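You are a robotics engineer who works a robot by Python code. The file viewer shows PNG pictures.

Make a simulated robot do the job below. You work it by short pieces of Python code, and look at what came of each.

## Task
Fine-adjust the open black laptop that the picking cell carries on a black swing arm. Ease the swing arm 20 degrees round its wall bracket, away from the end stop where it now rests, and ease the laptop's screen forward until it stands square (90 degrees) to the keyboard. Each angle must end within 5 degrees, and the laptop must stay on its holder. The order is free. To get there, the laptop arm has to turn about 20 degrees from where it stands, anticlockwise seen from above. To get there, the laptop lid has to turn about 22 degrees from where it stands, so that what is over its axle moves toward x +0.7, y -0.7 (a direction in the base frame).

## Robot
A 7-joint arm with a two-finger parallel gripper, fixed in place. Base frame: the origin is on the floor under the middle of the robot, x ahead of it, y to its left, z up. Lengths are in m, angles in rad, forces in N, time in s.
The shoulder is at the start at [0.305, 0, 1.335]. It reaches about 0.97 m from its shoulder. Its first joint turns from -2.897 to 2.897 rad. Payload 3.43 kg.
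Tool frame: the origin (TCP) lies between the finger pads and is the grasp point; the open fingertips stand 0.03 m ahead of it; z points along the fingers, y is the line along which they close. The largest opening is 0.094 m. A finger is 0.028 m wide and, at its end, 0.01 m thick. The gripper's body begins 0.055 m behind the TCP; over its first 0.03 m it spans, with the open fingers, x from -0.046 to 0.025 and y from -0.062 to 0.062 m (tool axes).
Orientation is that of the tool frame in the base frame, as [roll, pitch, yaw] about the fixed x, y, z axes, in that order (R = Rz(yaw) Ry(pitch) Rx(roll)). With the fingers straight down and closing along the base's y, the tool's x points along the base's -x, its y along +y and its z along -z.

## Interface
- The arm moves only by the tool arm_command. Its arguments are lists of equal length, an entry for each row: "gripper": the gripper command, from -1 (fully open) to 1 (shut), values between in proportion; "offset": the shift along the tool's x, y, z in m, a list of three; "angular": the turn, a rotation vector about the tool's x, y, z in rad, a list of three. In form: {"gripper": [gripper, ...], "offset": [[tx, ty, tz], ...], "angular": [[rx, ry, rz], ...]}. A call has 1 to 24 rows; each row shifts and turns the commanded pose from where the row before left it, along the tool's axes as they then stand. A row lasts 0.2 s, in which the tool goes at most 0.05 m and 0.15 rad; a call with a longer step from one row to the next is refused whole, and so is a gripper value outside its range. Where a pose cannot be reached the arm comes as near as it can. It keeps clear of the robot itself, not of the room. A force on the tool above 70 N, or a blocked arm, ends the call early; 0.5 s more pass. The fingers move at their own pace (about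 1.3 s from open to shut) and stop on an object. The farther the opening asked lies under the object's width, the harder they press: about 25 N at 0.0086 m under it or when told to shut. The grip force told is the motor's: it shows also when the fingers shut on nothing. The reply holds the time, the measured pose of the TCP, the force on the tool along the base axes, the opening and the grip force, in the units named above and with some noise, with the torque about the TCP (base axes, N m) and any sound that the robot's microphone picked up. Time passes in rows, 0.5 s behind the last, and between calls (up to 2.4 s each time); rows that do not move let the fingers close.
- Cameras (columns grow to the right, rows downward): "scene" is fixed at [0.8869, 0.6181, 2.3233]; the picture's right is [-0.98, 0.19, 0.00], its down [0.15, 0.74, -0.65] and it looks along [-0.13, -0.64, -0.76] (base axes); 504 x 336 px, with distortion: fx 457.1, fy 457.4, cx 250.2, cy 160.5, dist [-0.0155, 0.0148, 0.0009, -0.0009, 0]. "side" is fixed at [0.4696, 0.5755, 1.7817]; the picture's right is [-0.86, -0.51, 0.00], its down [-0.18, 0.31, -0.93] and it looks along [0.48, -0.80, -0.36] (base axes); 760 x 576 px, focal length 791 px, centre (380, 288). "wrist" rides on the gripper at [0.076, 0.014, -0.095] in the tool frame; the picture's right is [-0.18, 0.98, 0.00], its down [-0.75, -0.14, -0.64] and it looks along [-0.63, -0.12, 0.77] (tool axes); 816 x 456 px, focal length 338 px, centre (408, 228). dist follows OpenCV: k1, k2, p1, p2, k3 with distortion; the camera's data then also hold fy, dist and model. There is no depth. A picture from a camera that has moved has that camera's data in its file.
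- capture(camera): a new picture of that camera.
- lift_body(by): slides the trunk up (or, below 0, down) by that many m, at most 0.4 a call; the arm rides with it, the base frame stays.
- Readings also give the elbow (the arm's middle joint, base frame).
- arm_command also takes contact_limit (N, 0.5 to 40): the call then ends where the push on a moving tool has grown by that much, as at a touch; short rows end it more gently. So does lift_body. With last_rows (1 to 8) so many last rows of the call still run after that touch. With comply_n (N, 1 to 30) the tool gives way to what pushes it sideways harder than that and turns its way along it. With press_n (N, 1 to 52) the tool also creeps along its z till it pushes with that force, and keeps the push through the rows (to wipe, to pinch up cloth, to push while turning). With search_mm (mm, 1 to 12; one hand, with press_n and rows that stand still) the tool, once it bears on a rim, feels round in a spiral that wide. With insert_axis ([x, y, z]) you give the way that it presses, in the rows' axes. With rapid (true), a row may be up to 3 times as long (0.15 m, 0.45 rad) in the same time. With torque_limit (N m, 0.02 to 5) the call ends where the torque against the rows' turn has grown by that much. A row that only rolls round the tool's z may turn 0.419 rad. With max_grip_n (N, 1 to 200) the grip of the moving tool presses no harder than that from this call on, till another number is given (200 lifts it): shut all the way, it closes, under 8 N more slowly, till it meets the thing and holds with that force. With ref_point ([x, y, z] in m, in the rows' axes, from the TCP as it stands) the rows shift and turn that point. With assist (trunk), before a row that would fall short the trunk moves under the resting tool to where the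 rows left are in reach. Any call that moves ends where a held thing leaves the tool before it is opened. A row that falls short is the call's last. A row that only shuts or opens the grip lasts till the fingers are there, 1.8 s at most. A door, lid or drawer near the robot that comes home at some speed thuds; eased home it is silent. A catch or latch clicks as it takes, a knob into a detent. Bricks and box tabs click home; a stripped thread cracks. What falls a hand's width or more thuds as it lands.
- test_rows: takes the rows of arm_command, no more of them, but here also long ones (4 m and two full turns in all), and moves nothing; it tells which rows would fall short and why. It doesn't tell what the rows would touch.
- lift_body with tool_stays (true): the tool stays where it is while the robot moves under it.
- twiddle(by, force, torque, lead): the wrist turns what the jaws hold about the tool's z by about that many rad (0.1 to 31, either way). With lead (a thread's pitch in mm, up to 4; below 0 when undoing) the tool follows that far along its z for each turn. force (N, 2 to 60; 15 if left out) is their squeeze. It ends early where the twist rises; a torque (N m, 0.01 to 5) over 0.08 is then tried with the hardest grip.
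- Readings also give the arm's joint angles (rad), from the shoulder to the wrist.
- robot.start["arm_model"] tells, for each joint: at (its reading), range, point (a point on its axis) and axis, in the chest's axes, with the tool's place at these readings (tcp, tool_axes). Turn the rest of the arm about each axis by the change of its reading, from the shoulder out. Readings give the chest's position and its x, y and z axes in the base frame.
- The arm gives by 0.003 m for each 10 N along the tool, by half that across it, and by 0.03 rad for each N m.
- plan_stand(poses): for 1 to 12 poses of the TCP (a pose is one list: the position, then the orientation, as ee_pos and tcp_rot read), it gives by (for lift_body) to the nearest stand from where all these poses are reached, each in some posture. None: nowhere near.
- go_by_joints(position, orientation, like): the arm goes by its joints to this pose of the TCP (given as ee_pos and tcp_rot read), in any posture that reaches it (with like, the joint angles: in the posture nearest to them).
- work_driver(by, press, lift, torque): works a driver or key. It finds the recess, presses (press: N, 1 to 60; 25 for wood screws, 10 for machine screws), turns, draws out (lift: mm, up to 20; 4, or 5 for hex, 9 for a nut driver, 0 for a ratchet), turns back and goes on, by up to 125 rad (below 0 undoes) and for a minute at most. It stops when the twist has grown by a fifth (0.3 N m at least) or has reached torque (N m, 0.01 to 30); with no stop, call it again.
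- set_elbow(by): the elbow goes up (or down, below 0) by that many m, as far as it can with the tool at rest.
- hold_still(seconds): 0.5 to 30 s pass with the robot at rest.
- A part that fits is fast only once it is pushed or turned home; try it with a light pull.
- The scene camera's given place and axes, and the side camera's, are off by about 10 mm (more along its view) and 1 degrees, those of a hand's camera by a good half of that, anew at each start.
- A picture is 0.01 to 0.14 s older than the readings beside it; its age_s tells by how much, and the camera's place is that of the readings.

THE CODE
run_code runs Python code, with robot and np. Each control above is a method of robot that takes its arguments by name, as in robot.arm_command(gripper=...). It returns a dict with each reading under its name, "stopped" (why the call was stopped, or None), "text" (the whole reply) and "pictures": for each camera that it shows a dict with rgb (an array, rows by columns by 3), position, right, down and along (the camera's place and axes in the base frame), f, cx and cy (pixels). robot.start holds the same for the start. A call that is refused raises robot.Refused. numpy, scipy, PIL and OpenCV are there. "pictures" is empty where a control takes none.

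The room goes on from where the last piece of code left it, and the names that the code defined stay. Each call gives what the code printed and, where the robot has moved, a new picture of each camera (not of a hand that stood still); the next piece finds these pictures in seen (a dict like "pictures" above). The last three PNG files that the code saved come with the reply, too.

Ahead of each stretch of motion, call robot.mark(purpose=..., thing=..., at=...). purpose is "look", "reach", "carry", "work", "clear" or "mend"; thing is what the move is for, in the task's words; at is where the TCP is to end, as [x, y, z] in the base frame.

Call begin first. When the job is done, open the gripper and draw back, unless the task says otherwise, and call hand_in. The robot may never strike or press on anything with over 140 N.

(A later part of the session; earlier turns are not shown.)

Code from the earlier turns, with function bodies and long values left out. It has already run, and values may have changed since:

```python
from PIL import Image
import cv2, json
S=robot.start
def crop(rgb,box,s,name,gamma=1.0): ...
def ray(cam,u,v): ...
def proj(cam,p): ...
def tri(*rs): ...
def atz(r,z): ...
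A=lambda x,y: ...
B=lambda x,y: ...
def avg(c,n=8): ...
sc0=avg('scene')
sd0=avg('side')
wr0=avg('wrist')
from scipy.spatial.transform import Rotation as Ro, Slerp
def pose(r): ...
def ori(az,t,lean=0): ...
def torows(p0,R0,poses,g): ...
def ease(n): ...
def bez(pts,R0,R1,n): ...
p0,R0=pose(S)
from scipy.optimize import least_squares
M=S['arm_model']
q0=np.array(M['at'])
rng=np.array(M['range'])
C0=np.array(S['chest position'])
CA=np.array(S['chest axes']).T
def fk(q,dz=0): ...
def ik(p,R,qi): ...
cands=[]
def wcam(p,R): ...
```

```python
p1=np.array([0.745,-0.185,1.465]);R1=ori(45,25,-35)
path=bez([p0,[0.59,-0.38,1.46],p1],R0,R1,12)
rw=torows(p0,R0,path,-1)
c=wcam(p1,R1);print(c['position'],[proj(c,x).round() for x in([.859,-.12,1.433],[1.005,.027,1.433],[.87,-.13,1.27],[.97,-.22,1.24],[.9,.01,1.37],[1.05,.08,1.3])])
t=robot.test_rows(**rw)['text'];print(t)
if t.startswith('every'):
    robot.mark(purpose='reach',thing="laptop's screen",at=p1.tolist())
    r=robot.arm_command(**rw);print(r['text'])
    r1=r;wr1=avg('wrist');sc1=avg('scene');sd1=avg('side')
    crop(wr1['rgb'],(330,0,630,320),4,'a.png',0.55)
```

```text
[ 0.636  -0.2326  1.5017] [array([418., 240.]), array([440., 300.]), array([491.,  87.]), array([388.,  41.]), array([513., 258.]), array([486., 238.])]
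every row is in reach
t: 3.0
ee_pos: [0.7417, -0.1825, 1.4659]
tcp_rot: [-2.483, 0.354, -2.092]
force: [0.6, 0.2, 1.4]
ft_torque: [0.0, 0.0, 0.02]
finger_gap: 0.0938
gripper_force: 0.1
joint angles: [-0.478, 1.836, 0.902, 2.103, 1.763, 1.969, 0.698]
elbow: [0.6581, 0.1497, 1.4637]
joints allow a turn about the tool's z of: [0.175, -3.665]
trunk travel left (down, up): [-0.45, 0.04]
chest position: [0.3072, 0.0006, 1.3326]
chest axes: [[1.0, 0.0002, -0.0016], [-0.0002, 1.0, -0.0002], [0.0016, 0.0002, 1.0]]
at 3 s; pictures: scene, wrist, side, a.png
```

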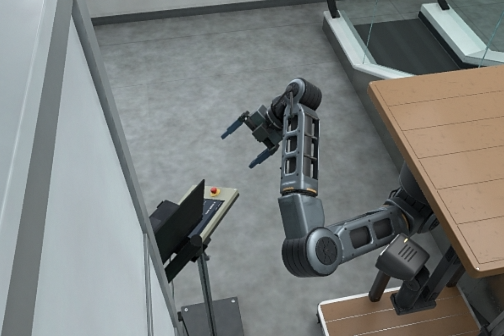

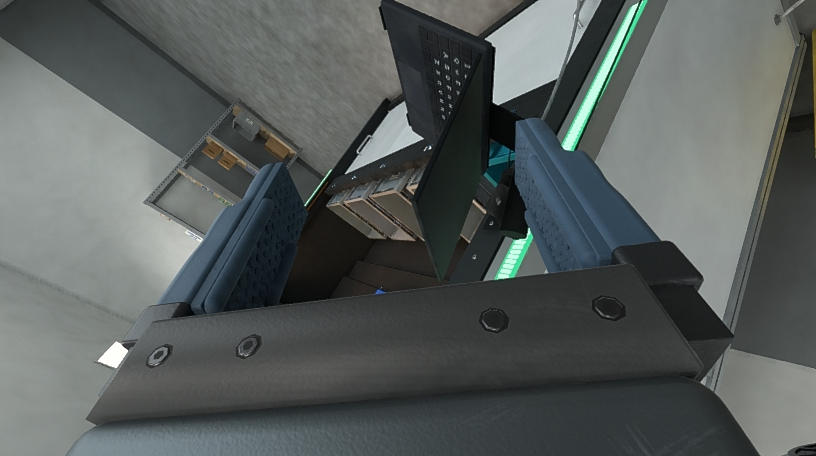

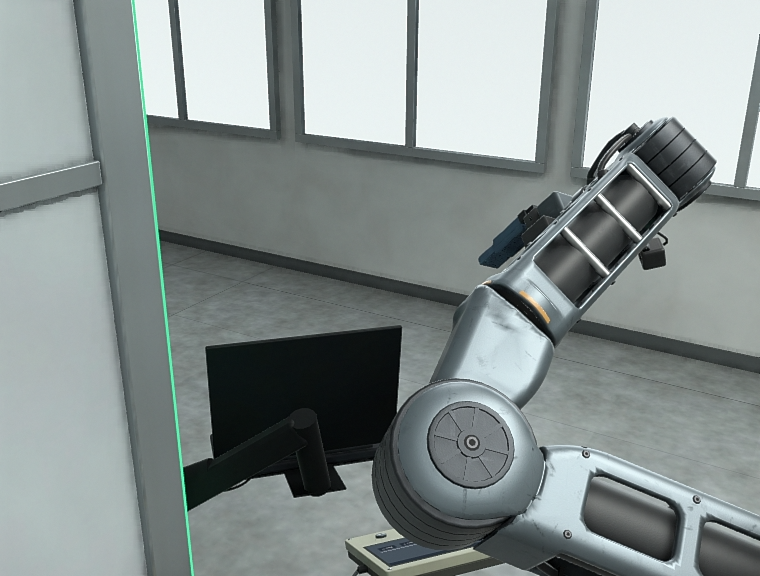

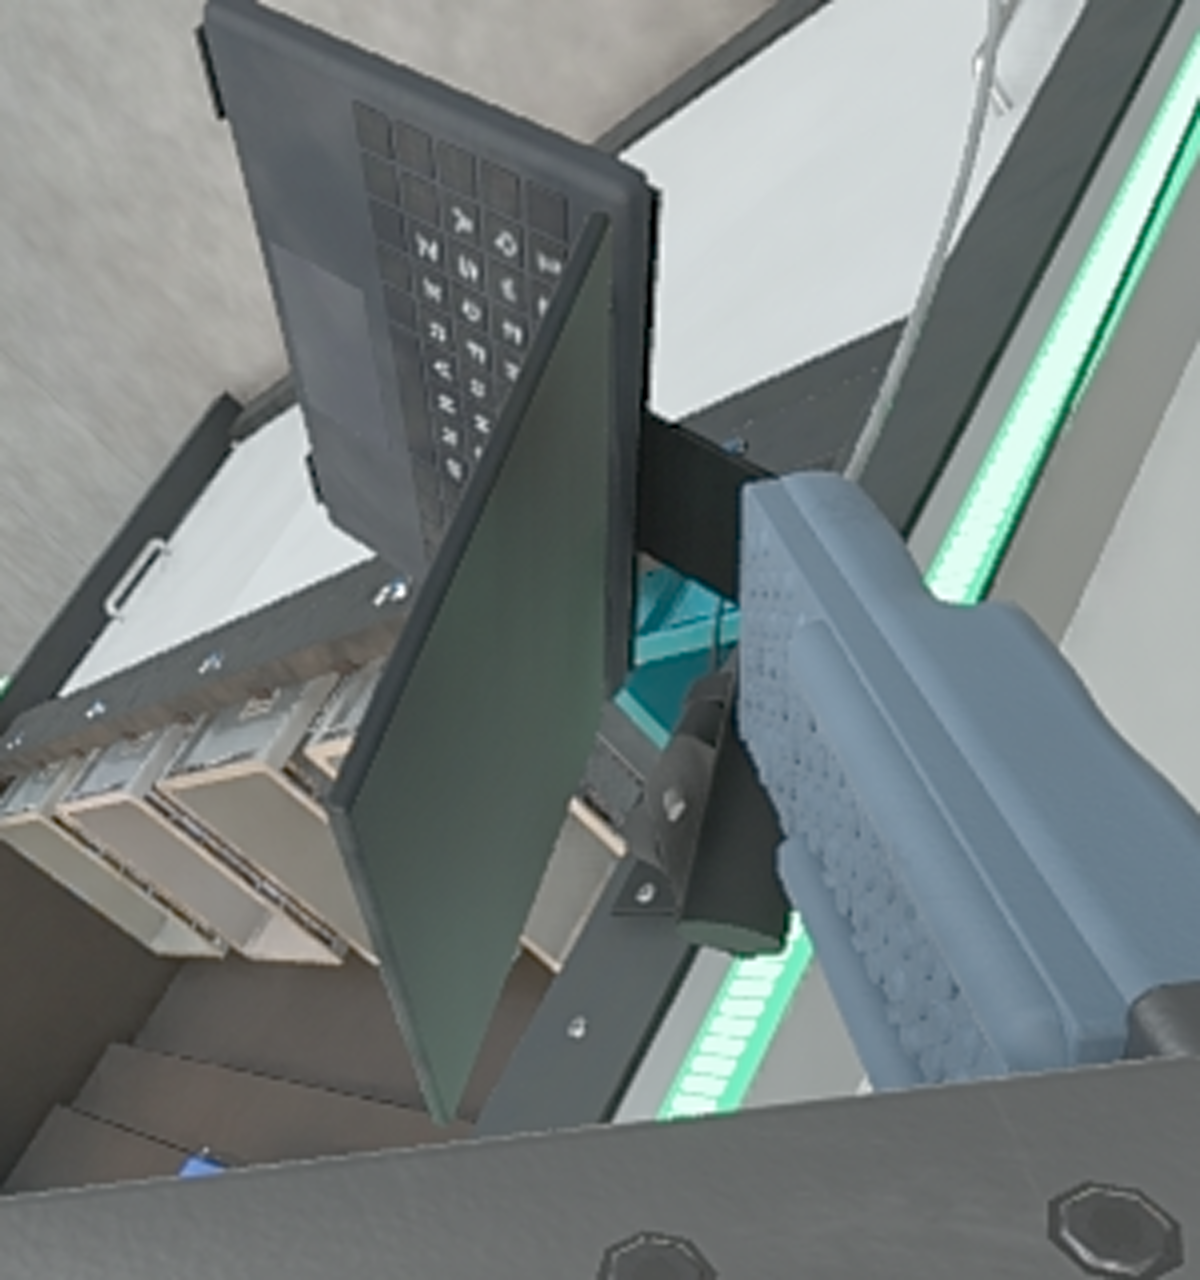

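```python
def cropo(cam,box,s,name,gamma=.55,pts=(),lines=()):
    im=np.asarray(cam['rgb'])[box[1]:box[3],box[0]:box[2]].astype(np.float32)/255
    im=cv2.resize((im**gamma*255).astype(np.uint8),None,fx=s,fy=s,interpolation=cv2.INTER_CUBIC)
    T=lambda p:tuple(int(round(a)) for a in (proj(cam,p)-box[:2]+.5)*s-.5)
    for p in pts:cv2.circle(im,T(p),3,(255,0,0),-1)
    for a,b in lines:cv2.line(im,T(a),T(b),(255,60,0),1,cv2.LINE_AA)
    Image.fromarray(im).save(name)
pa,Ra=pose(r1)
tips=[pa+Ra@np.array([x,y,.03]) for x in(-.014,.014) for y in(-.057,-.047,.047,.057)]
cropo(sc1,(200,100,300,190),10,'a.png',pts=tips)
cropo(sd1,(450,190,570,290),8,'b.png',pts=tips)
cropo(wr1,(455,130,555,270),9,'c.png',gamma=.45,pts=tips)
print([proj(wr1,t) for t in tips])
W=lambda x,y:ray(wr1,330+(x+.5)/4-.5,(y+.5)/4-.5)
print('TR',tri(W(340,808),B(964,104)),tri(W(340,808),A(443,115)))
print('TL',tri(W(445,1125),B(185,188)))
print('BR',tri(W(608,215),B(937,560)))
print('post',tri(W(730,935),B(574,472)),tri(W(730,935),A(396,484)))
print('front',tri(W(210,15),A(212,241)))
```

```text
[array([299.8202, 222.4877]), array([320.0138, 219.4736]), array([525.9169, 188.7405]), array([549.6927, 185.1918]), array([274.0933, 171.4366]), array([296.6023, 167.6094]), array([528.5592, 128.1696]), array([555.6337, 123.5662])]
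TR (array([ 0.8642, -0.1387,  1.4179]), [0.008, 0.008]) (array([ 0.8663, -0.13  ,  1.4046]), [0.0054, 0.0054])
TL (array([1.0142, 0.0167, 1.4184]), [0.008, 0.008])
BR (array([ 0.8779, -0.1541,  1.2589]), [0.0076, 0.0076])
post (array([ 0.9049, -0.006 ,  1.355 ]), [0.0072, 0.0072]) (array([0.9095, 0.0088, 1.3399]), [0.0053, 0.0053])
front (array([ 0.987 , -0.2432,  1.1939]), [0.0068, 0.0068])
at 3 s; pictures: a.png, b.png, c.png
```

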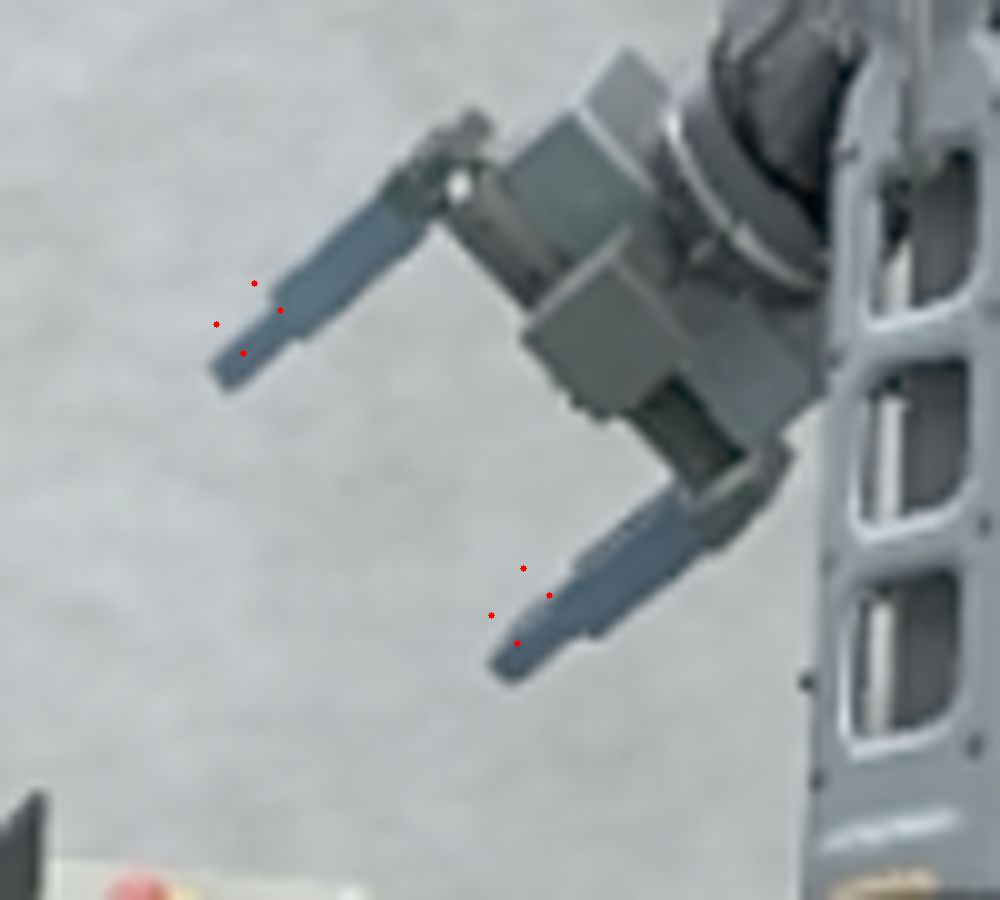

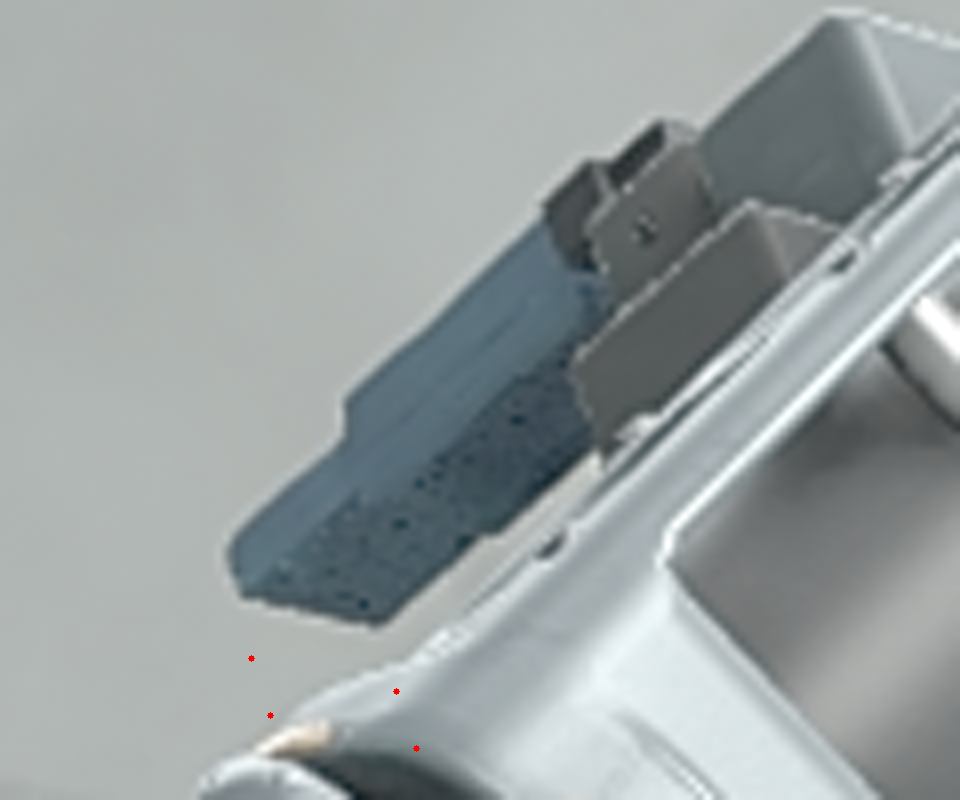

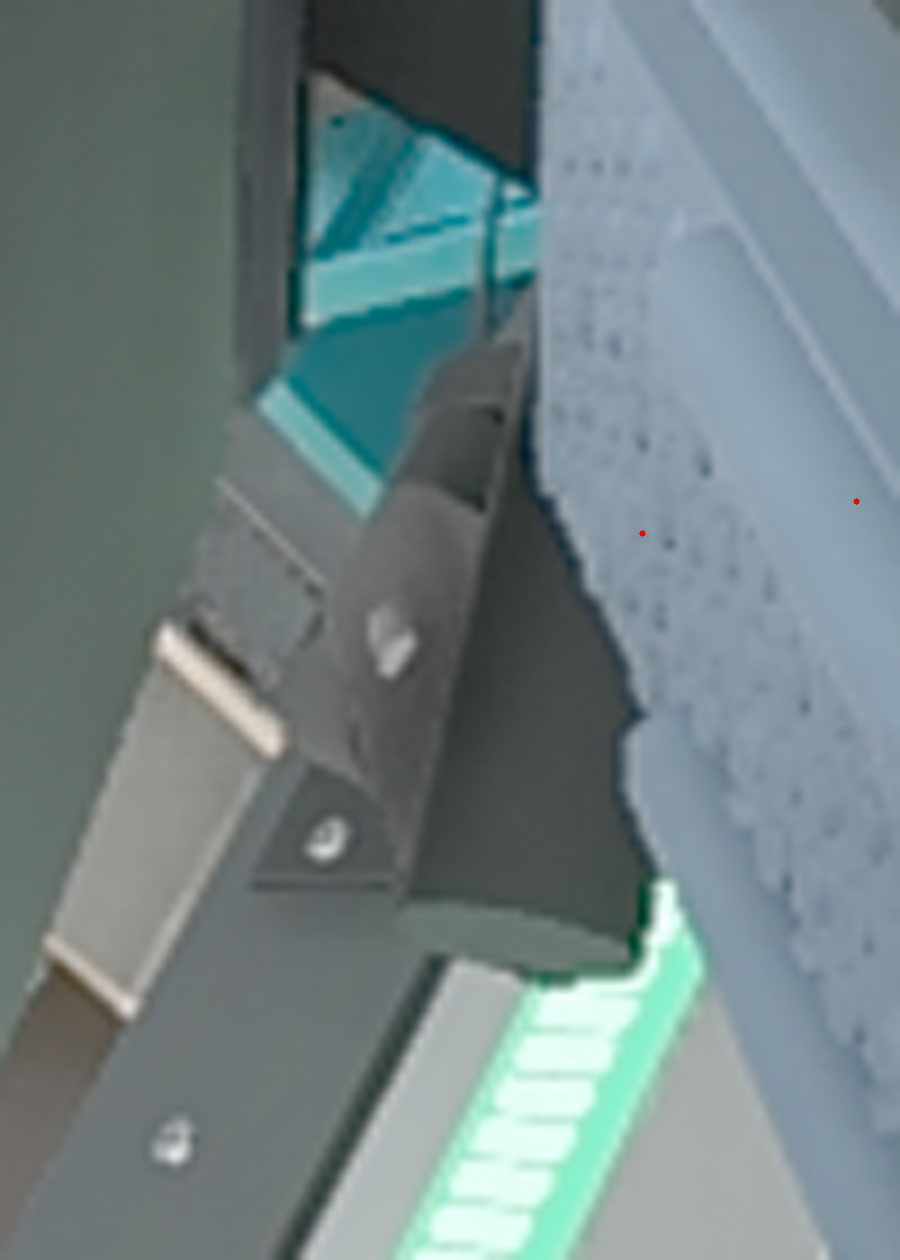

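```python
def px(box,s): return lambda x,y:np.array([box[0]+(x+.5)/s-.5,box[1]+(y+.5)/s-.5])
a6=px((130,160),6);b4=px((160,300),4);w4=px((330,0),4);w9=px((455,130),9);a10=px((200,100),10);b8=px((450,190),8);z4=px((360,40),4);a9=px((140,170),9);b6=px((170,390),6)
def corr(cam,d):
    Rc=np.c_[cam['right'],cam['down'],cam['along']]
    U,_,V=np.linalg.svd(Rc);Rc=U@V
    Rn=Rc@Ro.from_rotvec(d[3:6]).as_matrix();c=dict(cam)
    c['position']=cam['position']+Rc@d[:3];c['right'],c['down'],c['along']=Rn.T;return c
CAM=dict(sc=(sc0,0),sd=(sd0,1),w0=(wr0,2),w1=(wr1,2))
def elb(r,d):
    q=np.array(r['joint angles']);R=np.eye(3)
    for i in range(3):R=R@Ro.from_rotvec(np.array(M['axis'][i])*(q[i]-q0[i])).as_matrix()
    return np.array(r['elbow'])+d*(CA@R@np.array(M['axis'][3]))
init=dict(hx=.95,hy=-.07,hz=1.26,psi=.78,al=.25,be=.13,w=.108,L=.16,D=.135,dz=-.003,ed=-.05,fw=.013,ft=.03,ky=0.1,pd=.07,ph=.08,pb=.08,pw=.028,pz=-.02)
free=dict(estop=[.82,-.39,1.02],pc=[.74,-.36,1.05],f1=[1.04,-.45,0],f2=[.75,-.45,0],s1=[1.02,-.43,0],s2=[.77,-.43,0])
def frames(v,dpsi=0,dlid=0,piv=None):
    H=np.array([v['hx'],v['hy'],v['hz']]);psi=v['psi']+dpsi
    if piv is not None:
        c=np.r_[piv,0];H=c+Ro.from_rotvec([0,0,dpsi]).apply(H-c)
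    u=np.array([np.cos(psi),np.sin(psi),0]);n=np.array([np.sin(psi),-np.cos(psi),0]);k=np.array([0,0,1.])
    f=n*np.cos(v['al'])-k*np.sin(v['al']);up=n*np.sin(v['al'])+k*np.cos(v['al'])
    be=v['be']-dlid;l=-n*np.sin(be)+k*np.cos(be)
    return H,u,n,f,up,l
def linres(c,uv,p,d):
    a,b=proj(c,p),proj(c,p+d*.05);t=(b-a)/np.linalg.norm(b-a);e=uv-a;return t[0]*e[1]-t[1]*e[0]
def dirres(c,a,b,d):
    n=np.cross(ray(c,*a)[1],ray(c,*b)[1]);return n@d/np.linalg.norm(n)
def unpack(x):
    C={k:corr(c,x[6*i:6*i+6]) for k,(c,i) in CAM.items()}
    v=dict(zip(init,x[18:18+len(init)]));F=dict(zip(free,x[18+len(init):].reshape(-1,3)));return C,v,F
extra=[]
def res(x,show=False):
    C,v,F=unpack(x);out=[]
    def add(name,e):out.append((name,np.atleast_1d(e)))
    def ob(name,c,p,uv,s=1):add(name+c,(proj(C[c],p)-uv)/s)
    add('prior',x[:18]/np.r_[[.008,.008,.015,.012,.012,.012]*2,[.004,.004,.006,.007,.007,.007]])
    T=lambda a,b:pa+Ra@np.array([a*v['fw'],b,v['ft']])
    add('fin',[(v['fw']-.0135)/.001,(v['ft']-.03)/.001])
    ob('t','w1',T(1,.047),[516,121],1.5);ob('t','w1',T(-1,.047),[514,182],2);ob('t','w1',T(1,-.047),[284,163],1.5);ob('t','w1',T(-1,-.047),[307,212],2)
    ob('t','sd',T(-1,-.047),b8(243,595));ob('t','sd',T(1,-.047),b8(380,626));ob('t','sc',T(-1,-.051),a10(220,380));ob('t','sc',T(-1,.051),a10(498,675))
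    ob('e','sd',elb(r1,v['ed']),[471.5,442],3);ob('e','sd',elb(S,v['ed']),[642,214],3);ob('e','sc',elb(r1,v['ed']),[326,250],1.5);ob('e','sc',elb(S,v['ed']),[307,123],1.5)
    ob('es','sc',F['estop'],a6(501,180));ob('es','sd',F['estop'],[512,515],1.5);ob('es','w0',F['estop'],z4(185,722))
    ob('pc','sc',F['pc'],a6(630,178));ob('pc','sd',F['pc'],[551,531],2);ob('pc','w0',F['pc'],z4(214,637))
    ob('s1','sc',F['s1'],a6(338,897),.6);ob('s1','w0',F['s1'],z4(228,370),.6);ob('s2','sc',F['s2'],a6(619,846),.6);ob('s2','w0',F['s2'],z4(192,164),.6)
    ob('f1','sc',F['f1'],a6(305,883));ob('f1','w0',F['f1'],z4(213,389));ob('f2','sc',F['f2'],a6(642,822));ob('f2','w0',F['f2'],z4(168,146))
    add('floor',[(F[k][2]-.01)/.005 for k in('s1','s2','f1','f2')])
    k=np.array([0,0,1.])
    add('vert',[dirres(C['sd'],(133,0),(192,575),k)/.003,dirres(C['sd'],(407,0),(406,140),k)/.008,dirres(C['w1'],w4(1080,0),w4(602,1120),k)/.02])
    H,u,n,f,up,l=frames(v);w=v['w']
    TR=H-w*u+v['L']*l;TL=H+w*u+v['L']*l
    ob('TR','w1',TR,w4(339,806));ob('TR','sd',TR,b4(964,104));ob('TR','sc',TR,a9(576,82))
    ob('TL','w1',TL,w4(445,1125));ob('TL','sd',TL,b4(184,188))
    ob('BR','w1',H-w*u,w4(600,213));ob('BR','sd',H-w*u,b4(937,560),1.5)
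    add('Lside',linres(C['sd'],b4(218,625),H+w*u,l))
    FR=H-w*u+v['D']*f+v['dz']*up;FL=FR+2*w*u
    ob('FR','w1',FR,w4(207,10),2);ob('FR','sc',FR,a9(228,268));ob('FL','w1',FL,w4(330,522),1.5)
    add('front',[linres(C['w1'],w4(272,270),FR,u),linres(C['sc'],a9(85,428),FR,u),linres(C['w1'],w4(378,555),FL,f)])
    add('keys',[dirres(C['w1'],w4(355,99),w4(571,194),f)/.012,dirres(C['w1'],w4(255,0),w4(615,155),f)/.005])
    PT=H-v['pd']*f+v['ph']*up
    ob('PT','w1',PT,w9(520,938));ob('PT','sd',PT,b6(798,171));ob('PT','sc',PT,a9(503,636))
    Q=H-v['pb']*f+v['pz']*up
    ob('Q','sd',Q-v['pw']*u,b6(1056,595));ob('Q','sd',Q+v['pw']*u,b6(746,643));ob('Q','sc',Q+v['pw']*u,a9(490,830),1.5)
    for e in extra:e(C,v,F,add,ob)
    if show:
        for n_,e in out:print(n_,e.round(1),end='; ')
    return np.concatenate([e for _,e in out])
def solve():
    x=np.r_[np.zeros(18),list(init.values()),np.ravel(list(free.values()))]
    s=least_squares(res,x,x_scale=.01,loss='soft_l1',f_scale=2);res(s.x,True)
    sd_=np.sqrt(np.diag(np.linalg.pinv(s.jac.T@s.jac)))
    C,v,F=unpack(s.x);print('\n',s.x[:18].reshape(3,6));print({k:(round(float(v[k]),4),round(float(e),4)) for k,e in zip(v,sd_[18:])});print(F)
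    print('psi,al,be',np.degrees([v['psi'],v['al'],v['be']]),'open',90+np.degrees(v['al']+v['be']));return C,v,F
C,v,F=solve()
H,u,n,f,up,l=frames(v);PT=H-v['pd']*f+v['ph']*up;print('post top',PT,'lid top',H+v['L']*l)
def aty(r,y):o,d=r;return o+d*(y-o[1])/d[1]
for y in(.06,.08,.1,.12):print(y,aty(ray(C['w1'],*w9(325,838)),y),aty(ray(C['w1'],*w9(450,460)),y),aty(ray(C['w1'],*w9(520,1130)),y),aty(ray(C['sd'],163,290),y))
```

```text
prior [ 0.1 -0.9  0.9  0.4  0.1 -0.6  0.2  0.6 -0.5 -1.2  0.1 -0.2  1.2  0.8
  0.2  0.7  0.2  0.2]; fin [-0.1  0. ]; tw1 [-0.4  0.6]; tw1 [ 0.2 -0.4]; tw1 [-0.1 -0.4]; tw1 [0.4 0.6]; tsd [0.3 0.3]; tsd [0.5 0.4]; tsc [0.  0.4]; tsc [-0.7 -0.1]; esd [ 0.3 -0.3]; esd [-0.1  0.3]; esc [0.1 0.6]; esc [-0.3 -0.5]; essc [-0.   0.2]; essd [0.2 0.2]; esw0 [-0.   0.3]; pcsc [-0.3  0.5]; pcsd [ 0.4 -0.3]; pcw0 [ 0. -0.]; s1sc [-0.2  0.1]; s1w0 [-0.1 -0.2]; s2sc [0.2 0.4]; s2w0 [-0.3  0.1]; f1sc [ 0.3 -0.4]; f1w0 [0.4 0.3]; f2sc [ 0.  -0.2]; f2w0 [0.2 0. ]; floor [ 0.2  0.2 -0.2 -0.1]; vert [ 1.  -1.   3.2]; TRw1 [0.2 1.3]; TRsd [-0.7  1. ]; TRsc [-0.8  1.1]; TLw1 [-2.  -0.2]; TLsd [-1.2  0.6]; BRw1 [0.1 0. ]; BRsd [-0.6 -0.1]; Lside [0.4]; FRw1 [ 0.3 -1.3]; FRsc [ 0.4 -0.3]; FLw1 [0.3 0.7]; front [ 0.1 -1.1  0.1]; keys [-0.5  0.2]; PTw1 [ 1.3 -3.1]; PTsd [14.6 -3.7]; PTsc [ 3.2 -4.9]; Qsd [-0.5 -0. ]; Qsd [-0.3 -0.1]; Qsc [0.4 1.2]; 
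 [[ 0.001  -0.0073  0.0133  0.0044  0.0016 -0.0071]
 [ 0.0014  0.0046 -0.0073 -0.014   0.0018 -0.0021]
 [ 0.005   0.0033  0.001   0.0048  0.0015  0.0017]]
{'hx': (0.9528, 0.0019), 'hy': (-0.0712, 0.0015), 'hz': (1.2466, 0.0022), 'psi': (0.7884, 0.0075), 'al': (0.2219, 0.0111), 'be': (0.145, 0.0087), 'w': (0.1083, 0.0009), 'L': (0.165, 0.0018), 'D': (0.1434, 0.0026), 'dz': (-0.0114, 0.0022), 'ed': (-0.044, 0.0044), 'fw': (0.0134, 0.0004), 'ft': (0.03, 0.0009), 'ky': (0.4871, 0.0), 'pd': (0.1103, 0.0024), 'ph': (0.0809, 0.0026), 'pb': (0.0882, 0.0062), 'pw': (0.0287, 0.0008), 'pz': (-0.0155, 0.0033)}
{'estop': array([ 0.8161, -0.4363,  0.9662]), 'pc': array([ 0.7408, -0.405 ,  0.9884]), 'f1': array([ 1.0396, -0.4425,  0.0088]), 'f2': array([ 0.7423, -0.4423,  0.0096]), 's1': array([ 1.0146, -0.4215,  0.011 ]), 's2': array([ 0.7659, -0.4209,  0.0109])}
psi,al,be [45.1705 12.7167  8.3071] open 111.02378656230826
post top [ 0.8891 -0.0079  1.3498] lid top [ 0.9359 -0.0544  1.4098]
0.06 [1.0224 0.06   1.2871] [1.0424 0.06   1.202 ] [0.9498 0.06   1.3402] [1.025  0.06   1.4858]
0.08 [1.0495 0.08   1.2719] [1.071  0.08   1.1809] [0.9719 0.08   1.3288] [1.0035 0.08   1.4971]
0.1 [1.0767 0.1    1.2568] [1.0995 0.1    1.1598] [0.994  0.1    1.3174] [0.982  0.1    1.5083]
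0.12 [1.1039 0.12   1.2417] [1.1281 0.12   1.1387] [1.0161 0.12   1.306 ] [0.9605 0.12   1.5196]
at 3 s; pictures: none, as the robot has not moved
```

```python
import inspect
free['PT']=[.907,0,1.35]
_res=res
def res(x,show=False):
    C,v,F=unpack(x);out=[]
    def add(name,e):out.append((name,np.atleast_1d(e)))
    def ob(name,c,p,uv,s=1):add(name+c,(proj(C[c],p)-uv)/s)
    add('prior',x[:18]/np.r_[[.008,.008,.015,.012,.012,.012]*2,[.004,.004,.006,.007,.007,.007]])
    T=lambda a,b:pa+Ra@np.array([a*v['fw'],b,v['ft']])
    add('fin',[(v['fw']-.0135)/.001,(v['ft']-.03)/.001])
    ob('t','w1',T(1,.047),[516,121],1.5);ob('t','w1',T(-1,.047),[514,182],2);ob('t','w1',T(1,-.047),[284,163],1.5);ob('t','w1',T(-1,-.047),[307,212],2)
    ob('t','sd',T(-1,-.047),b8(243,595));ob('t','sd',T(1,-.047),b8(380,626));ob('t','sc',T(-1,-.051),a10(220,380));ob('t','sc',T(-1,.051),a10(498,675))
    ob('e','sd',elb(r1,v['ed']),[471.5,442],3);ob('e','sd',elb(S,v['ed']),[642,214],3);ob('e','sc',elb(r1,v['ed']),[326,250],1.5);ob('e','sc',elb(S,v['ed']),[307,123],1.5)
    ob('es','sc',F['estop'],a6(501,180));ob('es','sd',F['estop'],[512,515],1.5);ob('es','w0',F['estop'],z4(185,722))
    ob('pc','sc',F['pc'],a6(630,178));ob('pc','sd',F['pc'],[551,531],2);ob('pc','w0',F['pc'],z4(214,637))
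    ob('s1','sc',F['s1'],a6(338,897),.6);ob('s1','w0',F['s1'],z4(228,370),.6);ob('s2','sc',F['s2'],a6(619,846),.6);ob('s2','w0',F['s2'],z4(192,164),.6)
    ob('f1','sc',F['f1'],a6(305,883));ob('f1','w0',F['f1'],z4(213,389));ob('f2','sc',F['f2'],a6(642,822));ob('f2','w0',F['f2'],z4(168,146))
    add('floor',[(F[k][2]-.01)/.005 for k in('s1','s2','f1','f2')])
    k=np.array([0,0,1.])
    add('vert',[dirres(C['sd'],(133,0),(192,575),k)/.003,dirres(C['sd'],(407,0),(406,140),k)/.008])
    nfix=len(out)
    H,u,n,f,up,l=frames(v);w=v['w']
    TR=H-w*u+v['L']*l;TL=H+w*u+v['L']*l
    ob('TR','w1',TR,w4(339,806));ob('TR','sd',TR,b4(964,104));ob('TR','sc',TR,a9(576,82))
    ob('TL','w1',TL,w4(445,1125));ob('TL','sd',TL,b4(184,188))
    ob('BR','w1',H-w*u,w4(600,213));ob('BR','sd',H-w*u,b4(937,560),1.5)
    add('Lside',linres(C['sd'],b4(218,625),H+w*u,l))
    FR=H-w*u+v['D']*f+v['dz']*up;FL=FR+2*w*u
    ob('FR','w1',FR,w4(207,10),2);ob('FR','sc',FR,a9(228,268));ob('FL','w1',FL,w4(330,522),1.5)
    add('front',[linres(C['w1'],w4(272,270),FR,u),linres(C['sc'],a9(85,428),FR,u),linres(C['w1'],w4(378,555),FL,f)])
    add('keys',[dirres(C['w1'],w4(355,99),w4(571,194),f)/.012,dirres(C['w1'],w4(255,0),w4(615,155),f)/.005])
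    PT=F['PT']
    ob('PT','w1',PT,w9(520,938));ob('PT','sd',PT,b6(798,171));ob('PT','sc',PT,a9(503,636))
    Q=H-v['pb']*f+v['pz']*up
    ob('Q','sd',Q-v['pw']*u,b6(1056,595));ob('Q','sd',Q+v['pw']*u,b6(746,643));ob('Q','sc',Q+v['pw']*u,a9(490,830),1.5)
    for e in extra:e(C,v,F,add,ob)
    if show:
        for n_,e in out[nfix:]:print(n_,e.round(1),end='; ')
    return np.concatenate([e for _,e in out])
C,v,F=solve()
H,u,n,f,up,l=frames(v)
R2=ori(np.degrees(v['psi']),5,-45)
tipc=np.array([0,-.008,.03])
cont=H-.03*u+.143*l-.003*n
p2=cont-.016*n-R2@tipc
mid=.50*u+.615*n+[0,0,1.46]
rw=torows(pa,Ra,bez([pa,mid,p2],Ra,R2,11),1)
t=robot.test_rows(**rw)['text'];print(t,p2)
if t.startswith('every'):
    robot.mark(purpose='reach',thing="laptop's screen",at=p2.tolist())
    r=robot.arm_command(**rw);print(r['text'])
    r2=r;wr2=avg('wrist');sc2=avg('scene');sd2=avg('side')
    crop(wr2['rgb'],(0,0,816,456),2,'a.png',0.5)
```

```text
TRw1 [-0.4  0.5]; TRsd [-0.1  0.1]; TRsc [0.  0.6]; TLw1 [-0.2 -0.1]; TLsd [0.1 0.6]; BRw1 [ 0.2 -0.1]; BRsd [-0.4 -0.5]; Lside [-0.2]; FRw1 [-0.3 -1. ]; FRsc [ 0.5 -0.3]; FLw1 [0.8 0.7]; front [-0.2 -0.6 -0.2]; keys [-0.6  0.2]; PTw1 [ 0.2 -0.2]; PTsd [-0.3 -0.2]; PTsc [ 0.3 -0.4]; Qsd [-0.1 -0.2]; Qsd [-0.   0.1]; Qsc [0.1 0.2]; code10:70: RuntimeWarning: invalid value encountered in sqrt
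  sd_=np.sqrt(np.diag(np.linalg.pinv(s.jac.T@s.jac)))

 [[ 0.0001 -0.0059  0.0098  0.0054  0.0018 -0.0023]
 [ 0.0014  0.0076 -0.0021 -0.0111  0.003  -0.003 ]
 [ 0.005   0.003   0.0007  0.002   0.0009  0.0009]]
{'hx': (0.9495, 0.0018), 'hy': (-0.0711, 0.0014), 'hz': (1.2489, 0.0021), 'psi': (0.8034, 0.0067), 'al': (0.2345, 0.0102), 'be': (0.1418, 0.0087), 'w': (0.1074, 0.0008), 'L': (0.1634, 0.0017), 'D': (0.1453, 0.0026), 'dz': (-0.0095, 0.0021), 'ed': (-0.0426, 0.0042), 'fw': (0.0134, 0.0004), 'ft': (0.0299, 0.0009), 'ky': (-0.1048, nan), 'pd': (0.0842, 0.0), 'ph': (-0.3893, nan), 'pb': (0.076, 0.0055), 'pw': (0.0289, 0.0008), 'pz': (-0.0214, 0.0028)}
{'estop': array([ 0.8163, -0.4368,  0.9688]), 'pc': array([ 0.7415, -0.4056,  0.9904]), 'f1': array([ 1.0441, -0.4451,  0.009 ]), 'f2': array([ 0.7464, -0.4442,  0.0095]), 's1': array([ 1.019 , -0.4239,  0.0114]), 's2': array([ 0.7701, -0.4229,  0.0108]), 'PT': array([0.8995, 0.0018, 1.3476])}
psi,al,be [46.0326 13.434   8.1223] open 111.55624528716989
every row is in reach [ 0.8794 -0.0487  1.4059]
t: 6.5
ee_pos: [0.8804, -0.0504, 1.4084]
tcp_rot: [-2.347, 0.06, -2.278]
force: [-0.6, -0.3, 0.7]
ft_torque: [0.03, 0.01, -0.01]
finger_gap: 0.0002
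gripper_force: 13.1
joint angles: [-0.747, 1.422, 0.812, 1.902, 1.805, 1.602, 1.309]
elbow: [0.6204, 0.2511, 1.3041]
joints allow a turn about the tool's z of: [1.571, -4.363]
trunk travel left (down, up): [-0.45, 0.04]
chest position: [0.3065, -0.0002, 1.3354]
chest axes: [[1.0, 0.0, -0.0016], [0.0, 1.0, -0.0006], [0.0016, 0.0006, 1.0]]
at 6 s; pictures: scene, wrist, side, a.png
```

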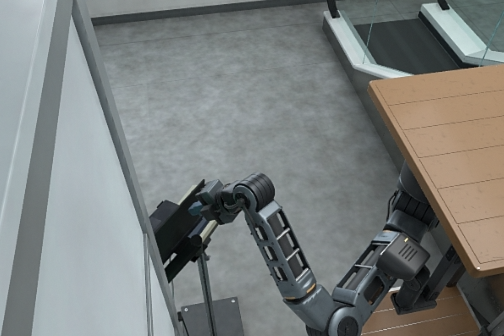

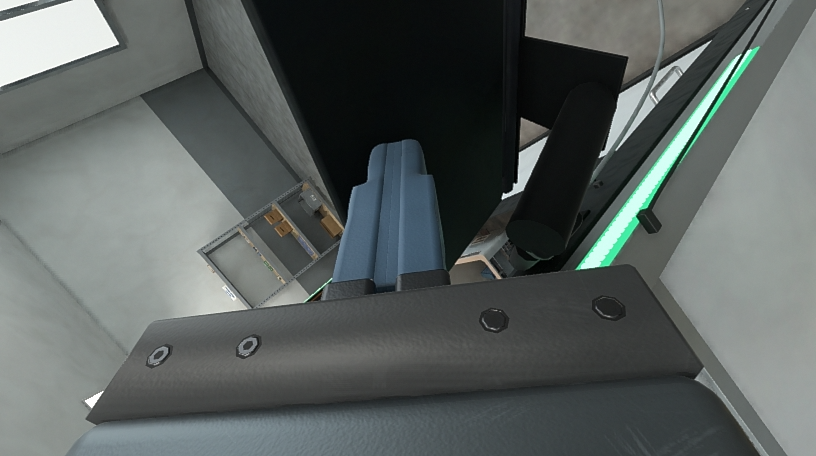

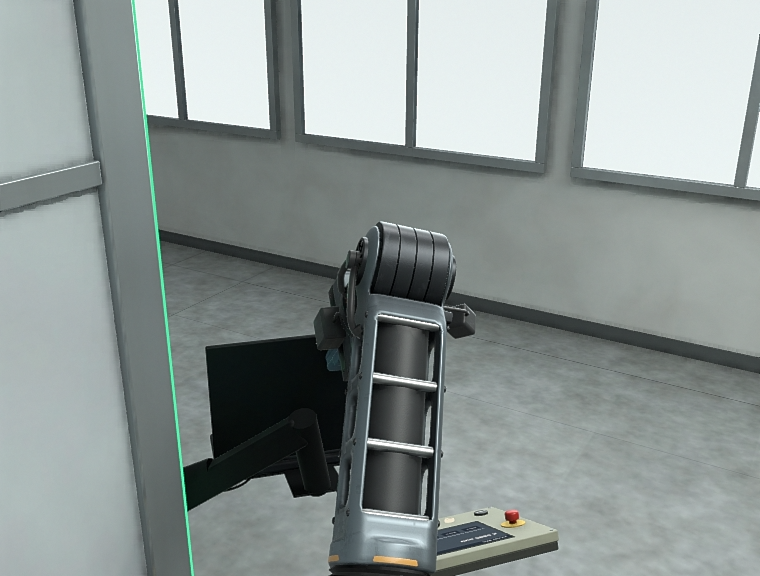

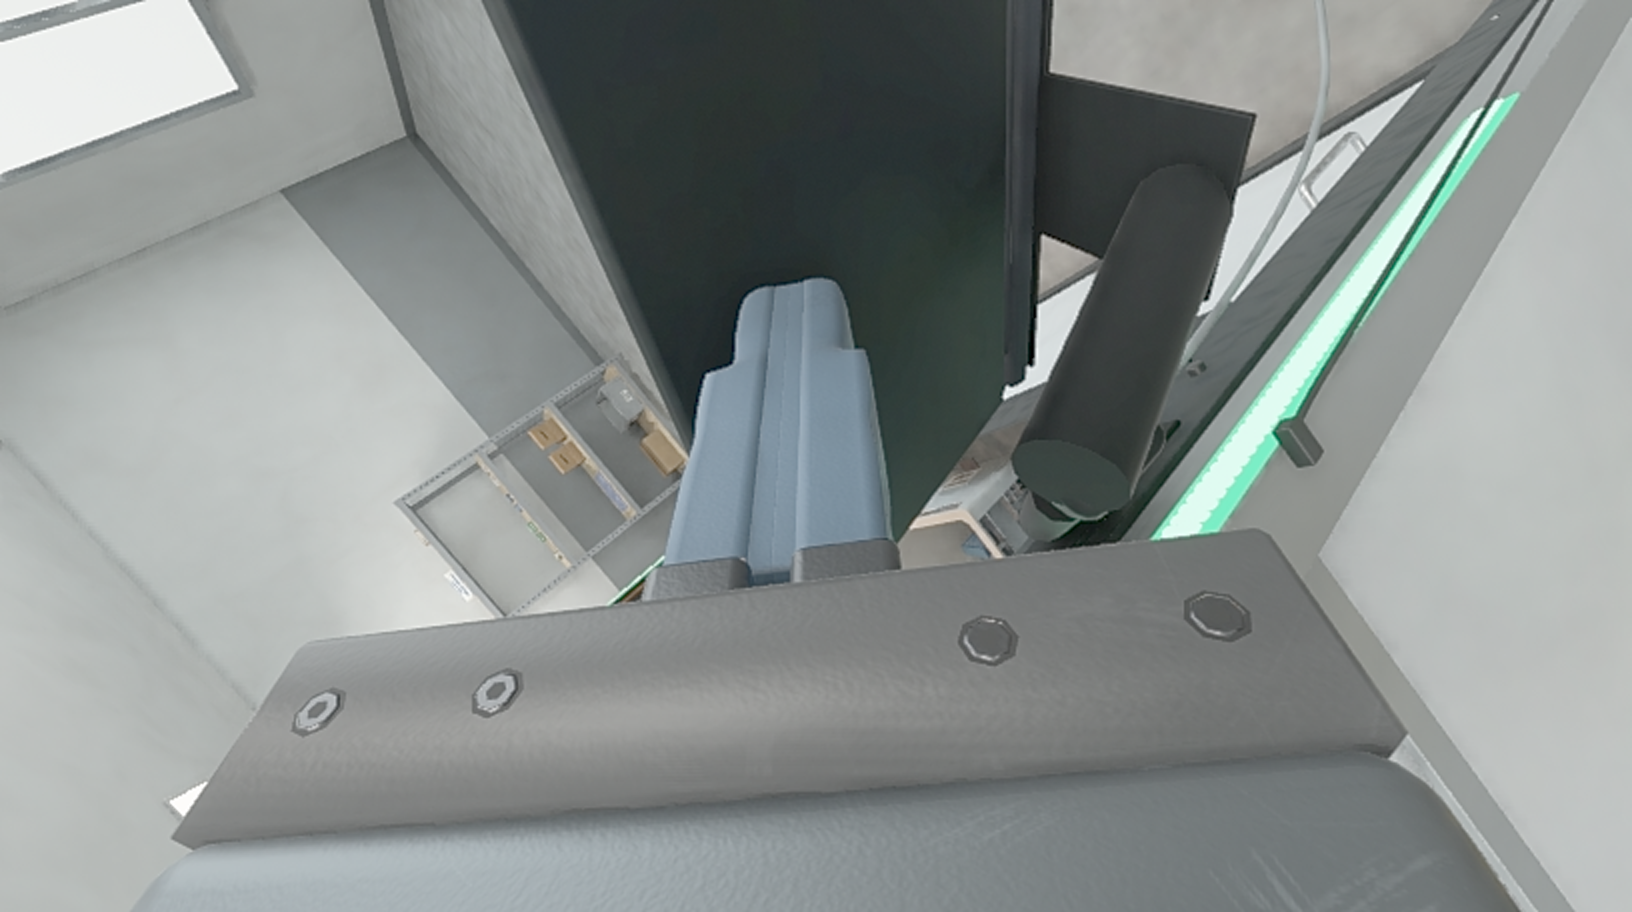

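```python
f2=px((0,0),2)
CAM['w2']=(wr2,2)
for k_ in('ky','pd','ph'):init.pop(k_,None)
free['bolt']=[1.05,.09,1.1];free['led']=[.99,.09,1.0]
def e2(C,v,F,add,ob):
    H,u,n,f,up,l=frames(v);w=v['w'];k=np.array([0,0,1.])
    ob('PT','w2',F['PT'],f2(1072,478),1.5)
    ob('Q','w2',H-v['pb']*f+v['pz']*up-v['pw']*u,f2(1256,114),1.5)
    ob('BL','w2',H+w*u-.002*n,f2(1003,399),1.5)
    add('top2',[linres(C['w2'],f2(492,0),H+v['L']*l,u)/2,linres(C['w2'],f2(688,440),H+v['L']*l,u)/2,linres(C['w2'],f2(905,535),H+w*u-.002*n,l)/1.5])
    add('led',[linres(C['w2'],f2(1218,531),F['led'],k)/2,linres(C['w2'],f2(1519,96),F['led'],k)/2,linres(C['w1'],w4(727,1110),F['led'],k)/2,linres(C['w1'],w4(980,600),F['led'],k)/2,(F['led'][2]-1.2)*100,linres(C['sd'],np.array([161,290]),F['led'],k)/3])
    add('b',(F['bolt']-[1.05,.09,1.1])*10)
extra[:]=[e2]
C,v,F=solve()
H,u,n,f,up,l=frames(v)
pb,Rb=pose(r2);tip=pb+Rb@tipc;nl=np.cross(u,l)
print('tip rel',(tip-H)@u,(tip-H)@nl,(tip-H)@l,nl)
print(aty(ray(C['w1'],*w9(325,838)),F['led'][1]))
cropo(wr2,(490,150,630,285),8,'a.png',gamma=.45)
```

```text
TRw1 [-0.4  0.6]; TRsd [-0.3  0.1]; TRsc [-0.   0.6]; TLw1 [-0.1 -0.1]; TLsd [0.3 0.6]; BRw1 [ 0.4 -0.5]; BRsd [-0.6 -0.3]; Lside [-0.4]; FRw1 [-0.3 -0.9]; FRsc [ 0.4 -0.3]; FLw1 [0.8 0.7]; front [-0.2 -0.6 -0.2]; keys [-0.6  0.2]; PTw1 [0.8 0.5]; PTsd [-0.6 -0.1]; PTsc [ 0.4 -0.2]; Qsd [ 0.1 -0.1]; Qsd [-0.1  0.3]; Qsc [0.2 0.3]; PTw2 [-0.3 -0.6]; Qw2 [-0.1  0.1]; BLw2 [-0.3  0.7]; top2 [ 0.   0.  -0.2]; led [-0.2 -0.8  0.9  0.2 -0.   0.1]; b [0. 0. 0.]; 
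 [[ 0.0016 -0.0059  0.0094  0.0052  0.0003 -0.0024]
 [ 0.002   0.0079 -0.0023 -0.0112  0.0019 -0.0036]
 [ 0.0049  0.0026  0.0011  0.0006  0.0021 -0.0004]]
{'hx': (0.9498, 0.0014), 'hy': (-0.0708, 0.0009), 'hz': (1.2481, 0.0016), 'psi': (0.8064, 0.0049), 'al': (0.2345, 0.0086), 'be': (0.1429, 0.0071), 'w': (0.1072, 0.0006), 'L': (0.164, 0.0015), 'D': (0.1451, 0.0022), 'dz': (-0.0088, 0.0019), 'ed': (-0.0425, 0.004), 'fw': (0.0134, 0.0004), 'ft': (0.0303, 0.0009), 'pb': (0.0763, 0.0016), 'pw': (0.0291, 0.0007), 'pz': (-0.0211, 0.0017)}
{'estop': array([ 0.817 , -0.4362,  0.9689]), 'pc': array([ 0.7421, -0.4051,  0.9905]), 'f1': array([ 1.0463, -0.4444,  0.0091]), 'f2': array([ 0.7486, -0.4439,  0.0095]), 's1': array([ 1.0212, -0.4231,  0.0116]), 's2': array([ 0.7723, -0.4225,  0.0108]), 'PT': array([0.8994, 0.0029, 1.3477]), 'bolt': array([1.05, 0.09, 1.1 ]), 'led': array([0.9771, 0.1048, 1.2   ])}
psi,al,be [46.2021 13.4336  8.1878] open 111.62142207124559
tip rel -0.030832491654355632 -0.016312844648390723 0.1488938329408065 [ 0.7144 -0.6851  0.1424]
[1.0819 0.1048 1.255 ]
at 6 s; pictures: a.png
```

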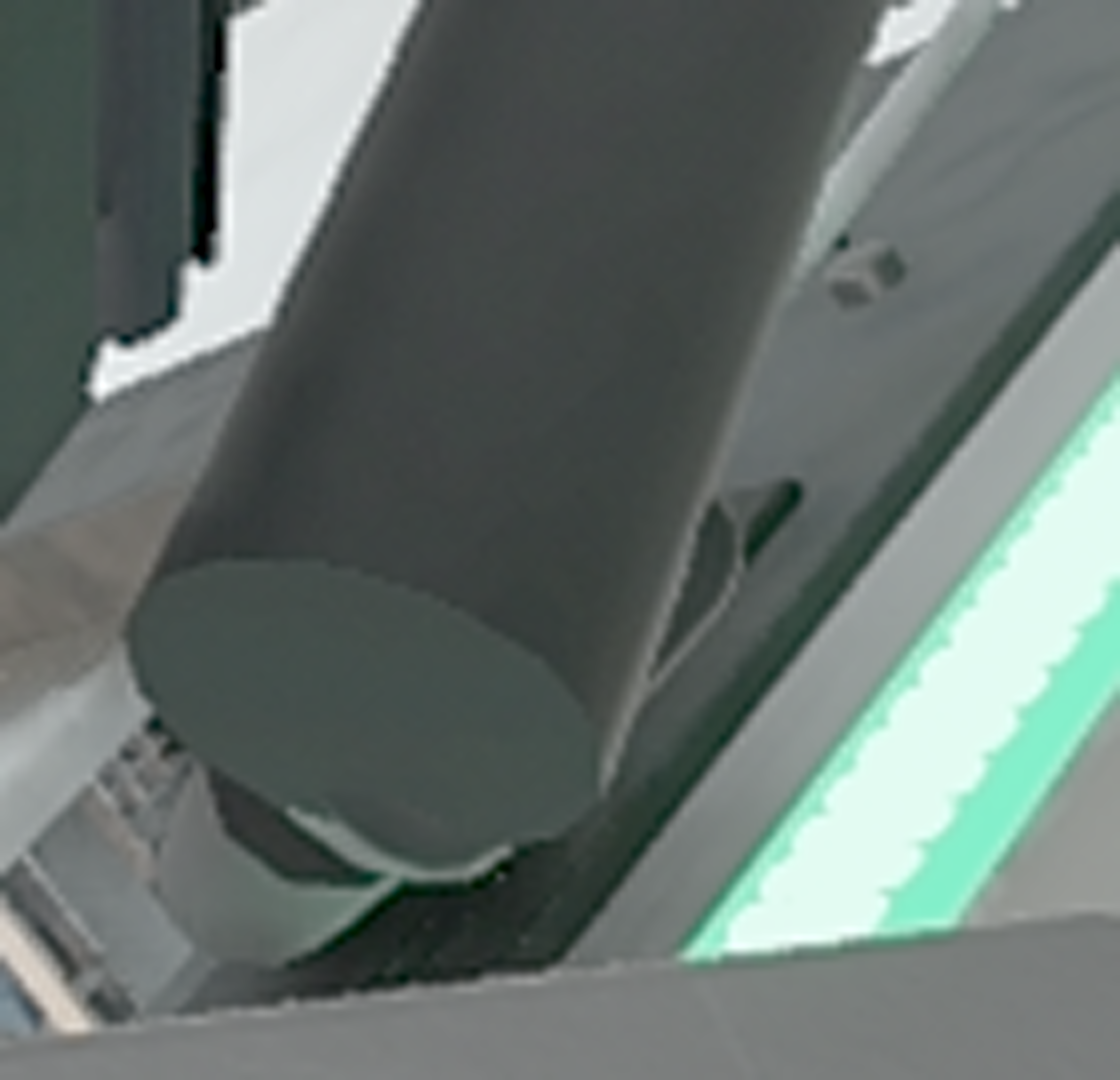

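```python
v0=dict(v);C0_=C;F0=F
Hax=H-.004*l
cont=H-.031*u+.144*l-.003*nl
def lidpose(deg):
    Q=Ro.from_rotvec(u*np.radians(deg)).as_matrix()
    return Hax+Q@(cont-Hax)-Rb@tipc,Rb
print((lidpose(10)[0]-lidpose(0)[0]))
path=[lidpose(d) for d in(-3,-1,1,3,5,7,9)]
rw=torows(pb,Rb,path,1)
robot.mark(purpose='work',thing="laptop's screen",at=path[-1][0].tolist())
r=robot.arm_command(**rw,contact_limit=12);print(r['text'],path[-1][0])
r3=r;wr3=avg('wrist');sc3=avg('scene');sd3=avg('side')
def wire(v,**kw):
    H,u,n,f,up,l=frames(v,**kw);w=v['w']
    a,b=H-w*u,H+w*u;c,d=b+v['L']*l,a+v['L']*l
    e,g=a+v['D']*f+v['dz']*up,b+v['D']*f+v['dz']*up
    Q=H-v['pb']*f+v['pz']*up
    return [(a,b),(b,c),(c,d),(d,a),(a+v['dz']*up,e),(e,g),(g,b+v['dz']*up),(Q-v['pw']*u,Q+v['pw']*u),(Q-v['pw']*u,Q-v['pw']*u+.06*f),(Q+v['pw']*u,Q+v['pw']*u+.06*f)]
DX=np.array([[0.0016,-0.0059,0.0094,0.0052,0.0003,-0.0024],[0.002,0.0079,-0.0023,-0.0112,0.0019,-0.0036],[0.0049,0.0026,0.0011,0.0006,0.0021,-0.0004]])
L=wire(v0,dlid=np.radians(9))
cropo(corr(sd3,DX[1]),(160,300,440,540),4,'a.png',lines=L,pts=[F0['PT']])
cropo(corr(wr3,DX[2]),(0,0,816,456),2,'b.png',lines=L,pts=[F0['PT']])
```

```text
[ 0.0186 -0.0178  0.002 ]
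t: 8.4
ee_pos: [0.9057, -0.0755, 1.4077]
tcp_rot: [-2.349, 0.062, -2.28]
force: [-0.5, 1.7, -1.1]
ft_torque: [0.03, 0.02, 0.04]
finger_gap: 0.0002
gripper_force: 13.8
joint angles: [-0.682, 1.447, 0.845, 1.824, 1.841, 1.567, 1.316]
elbow: [0.6367, 0.2297, 1.3134]
joints allow a turn about the tool's z of: [1.222, -4.538]
trunk travel left (down, up): [-0.45, 0.04]
chest position: [0.3065, -0.0001, 1.3353]
chest axes: [[1.0, 0.0001, -0.0017], [-0.0001, 1.0, -0.0006], [0.0017, 0.0006, 1.0]] [ 0.907  -0.0761  1.4074]
at 8 s; pictures: scene, wrist, side, a.png, b.png
```

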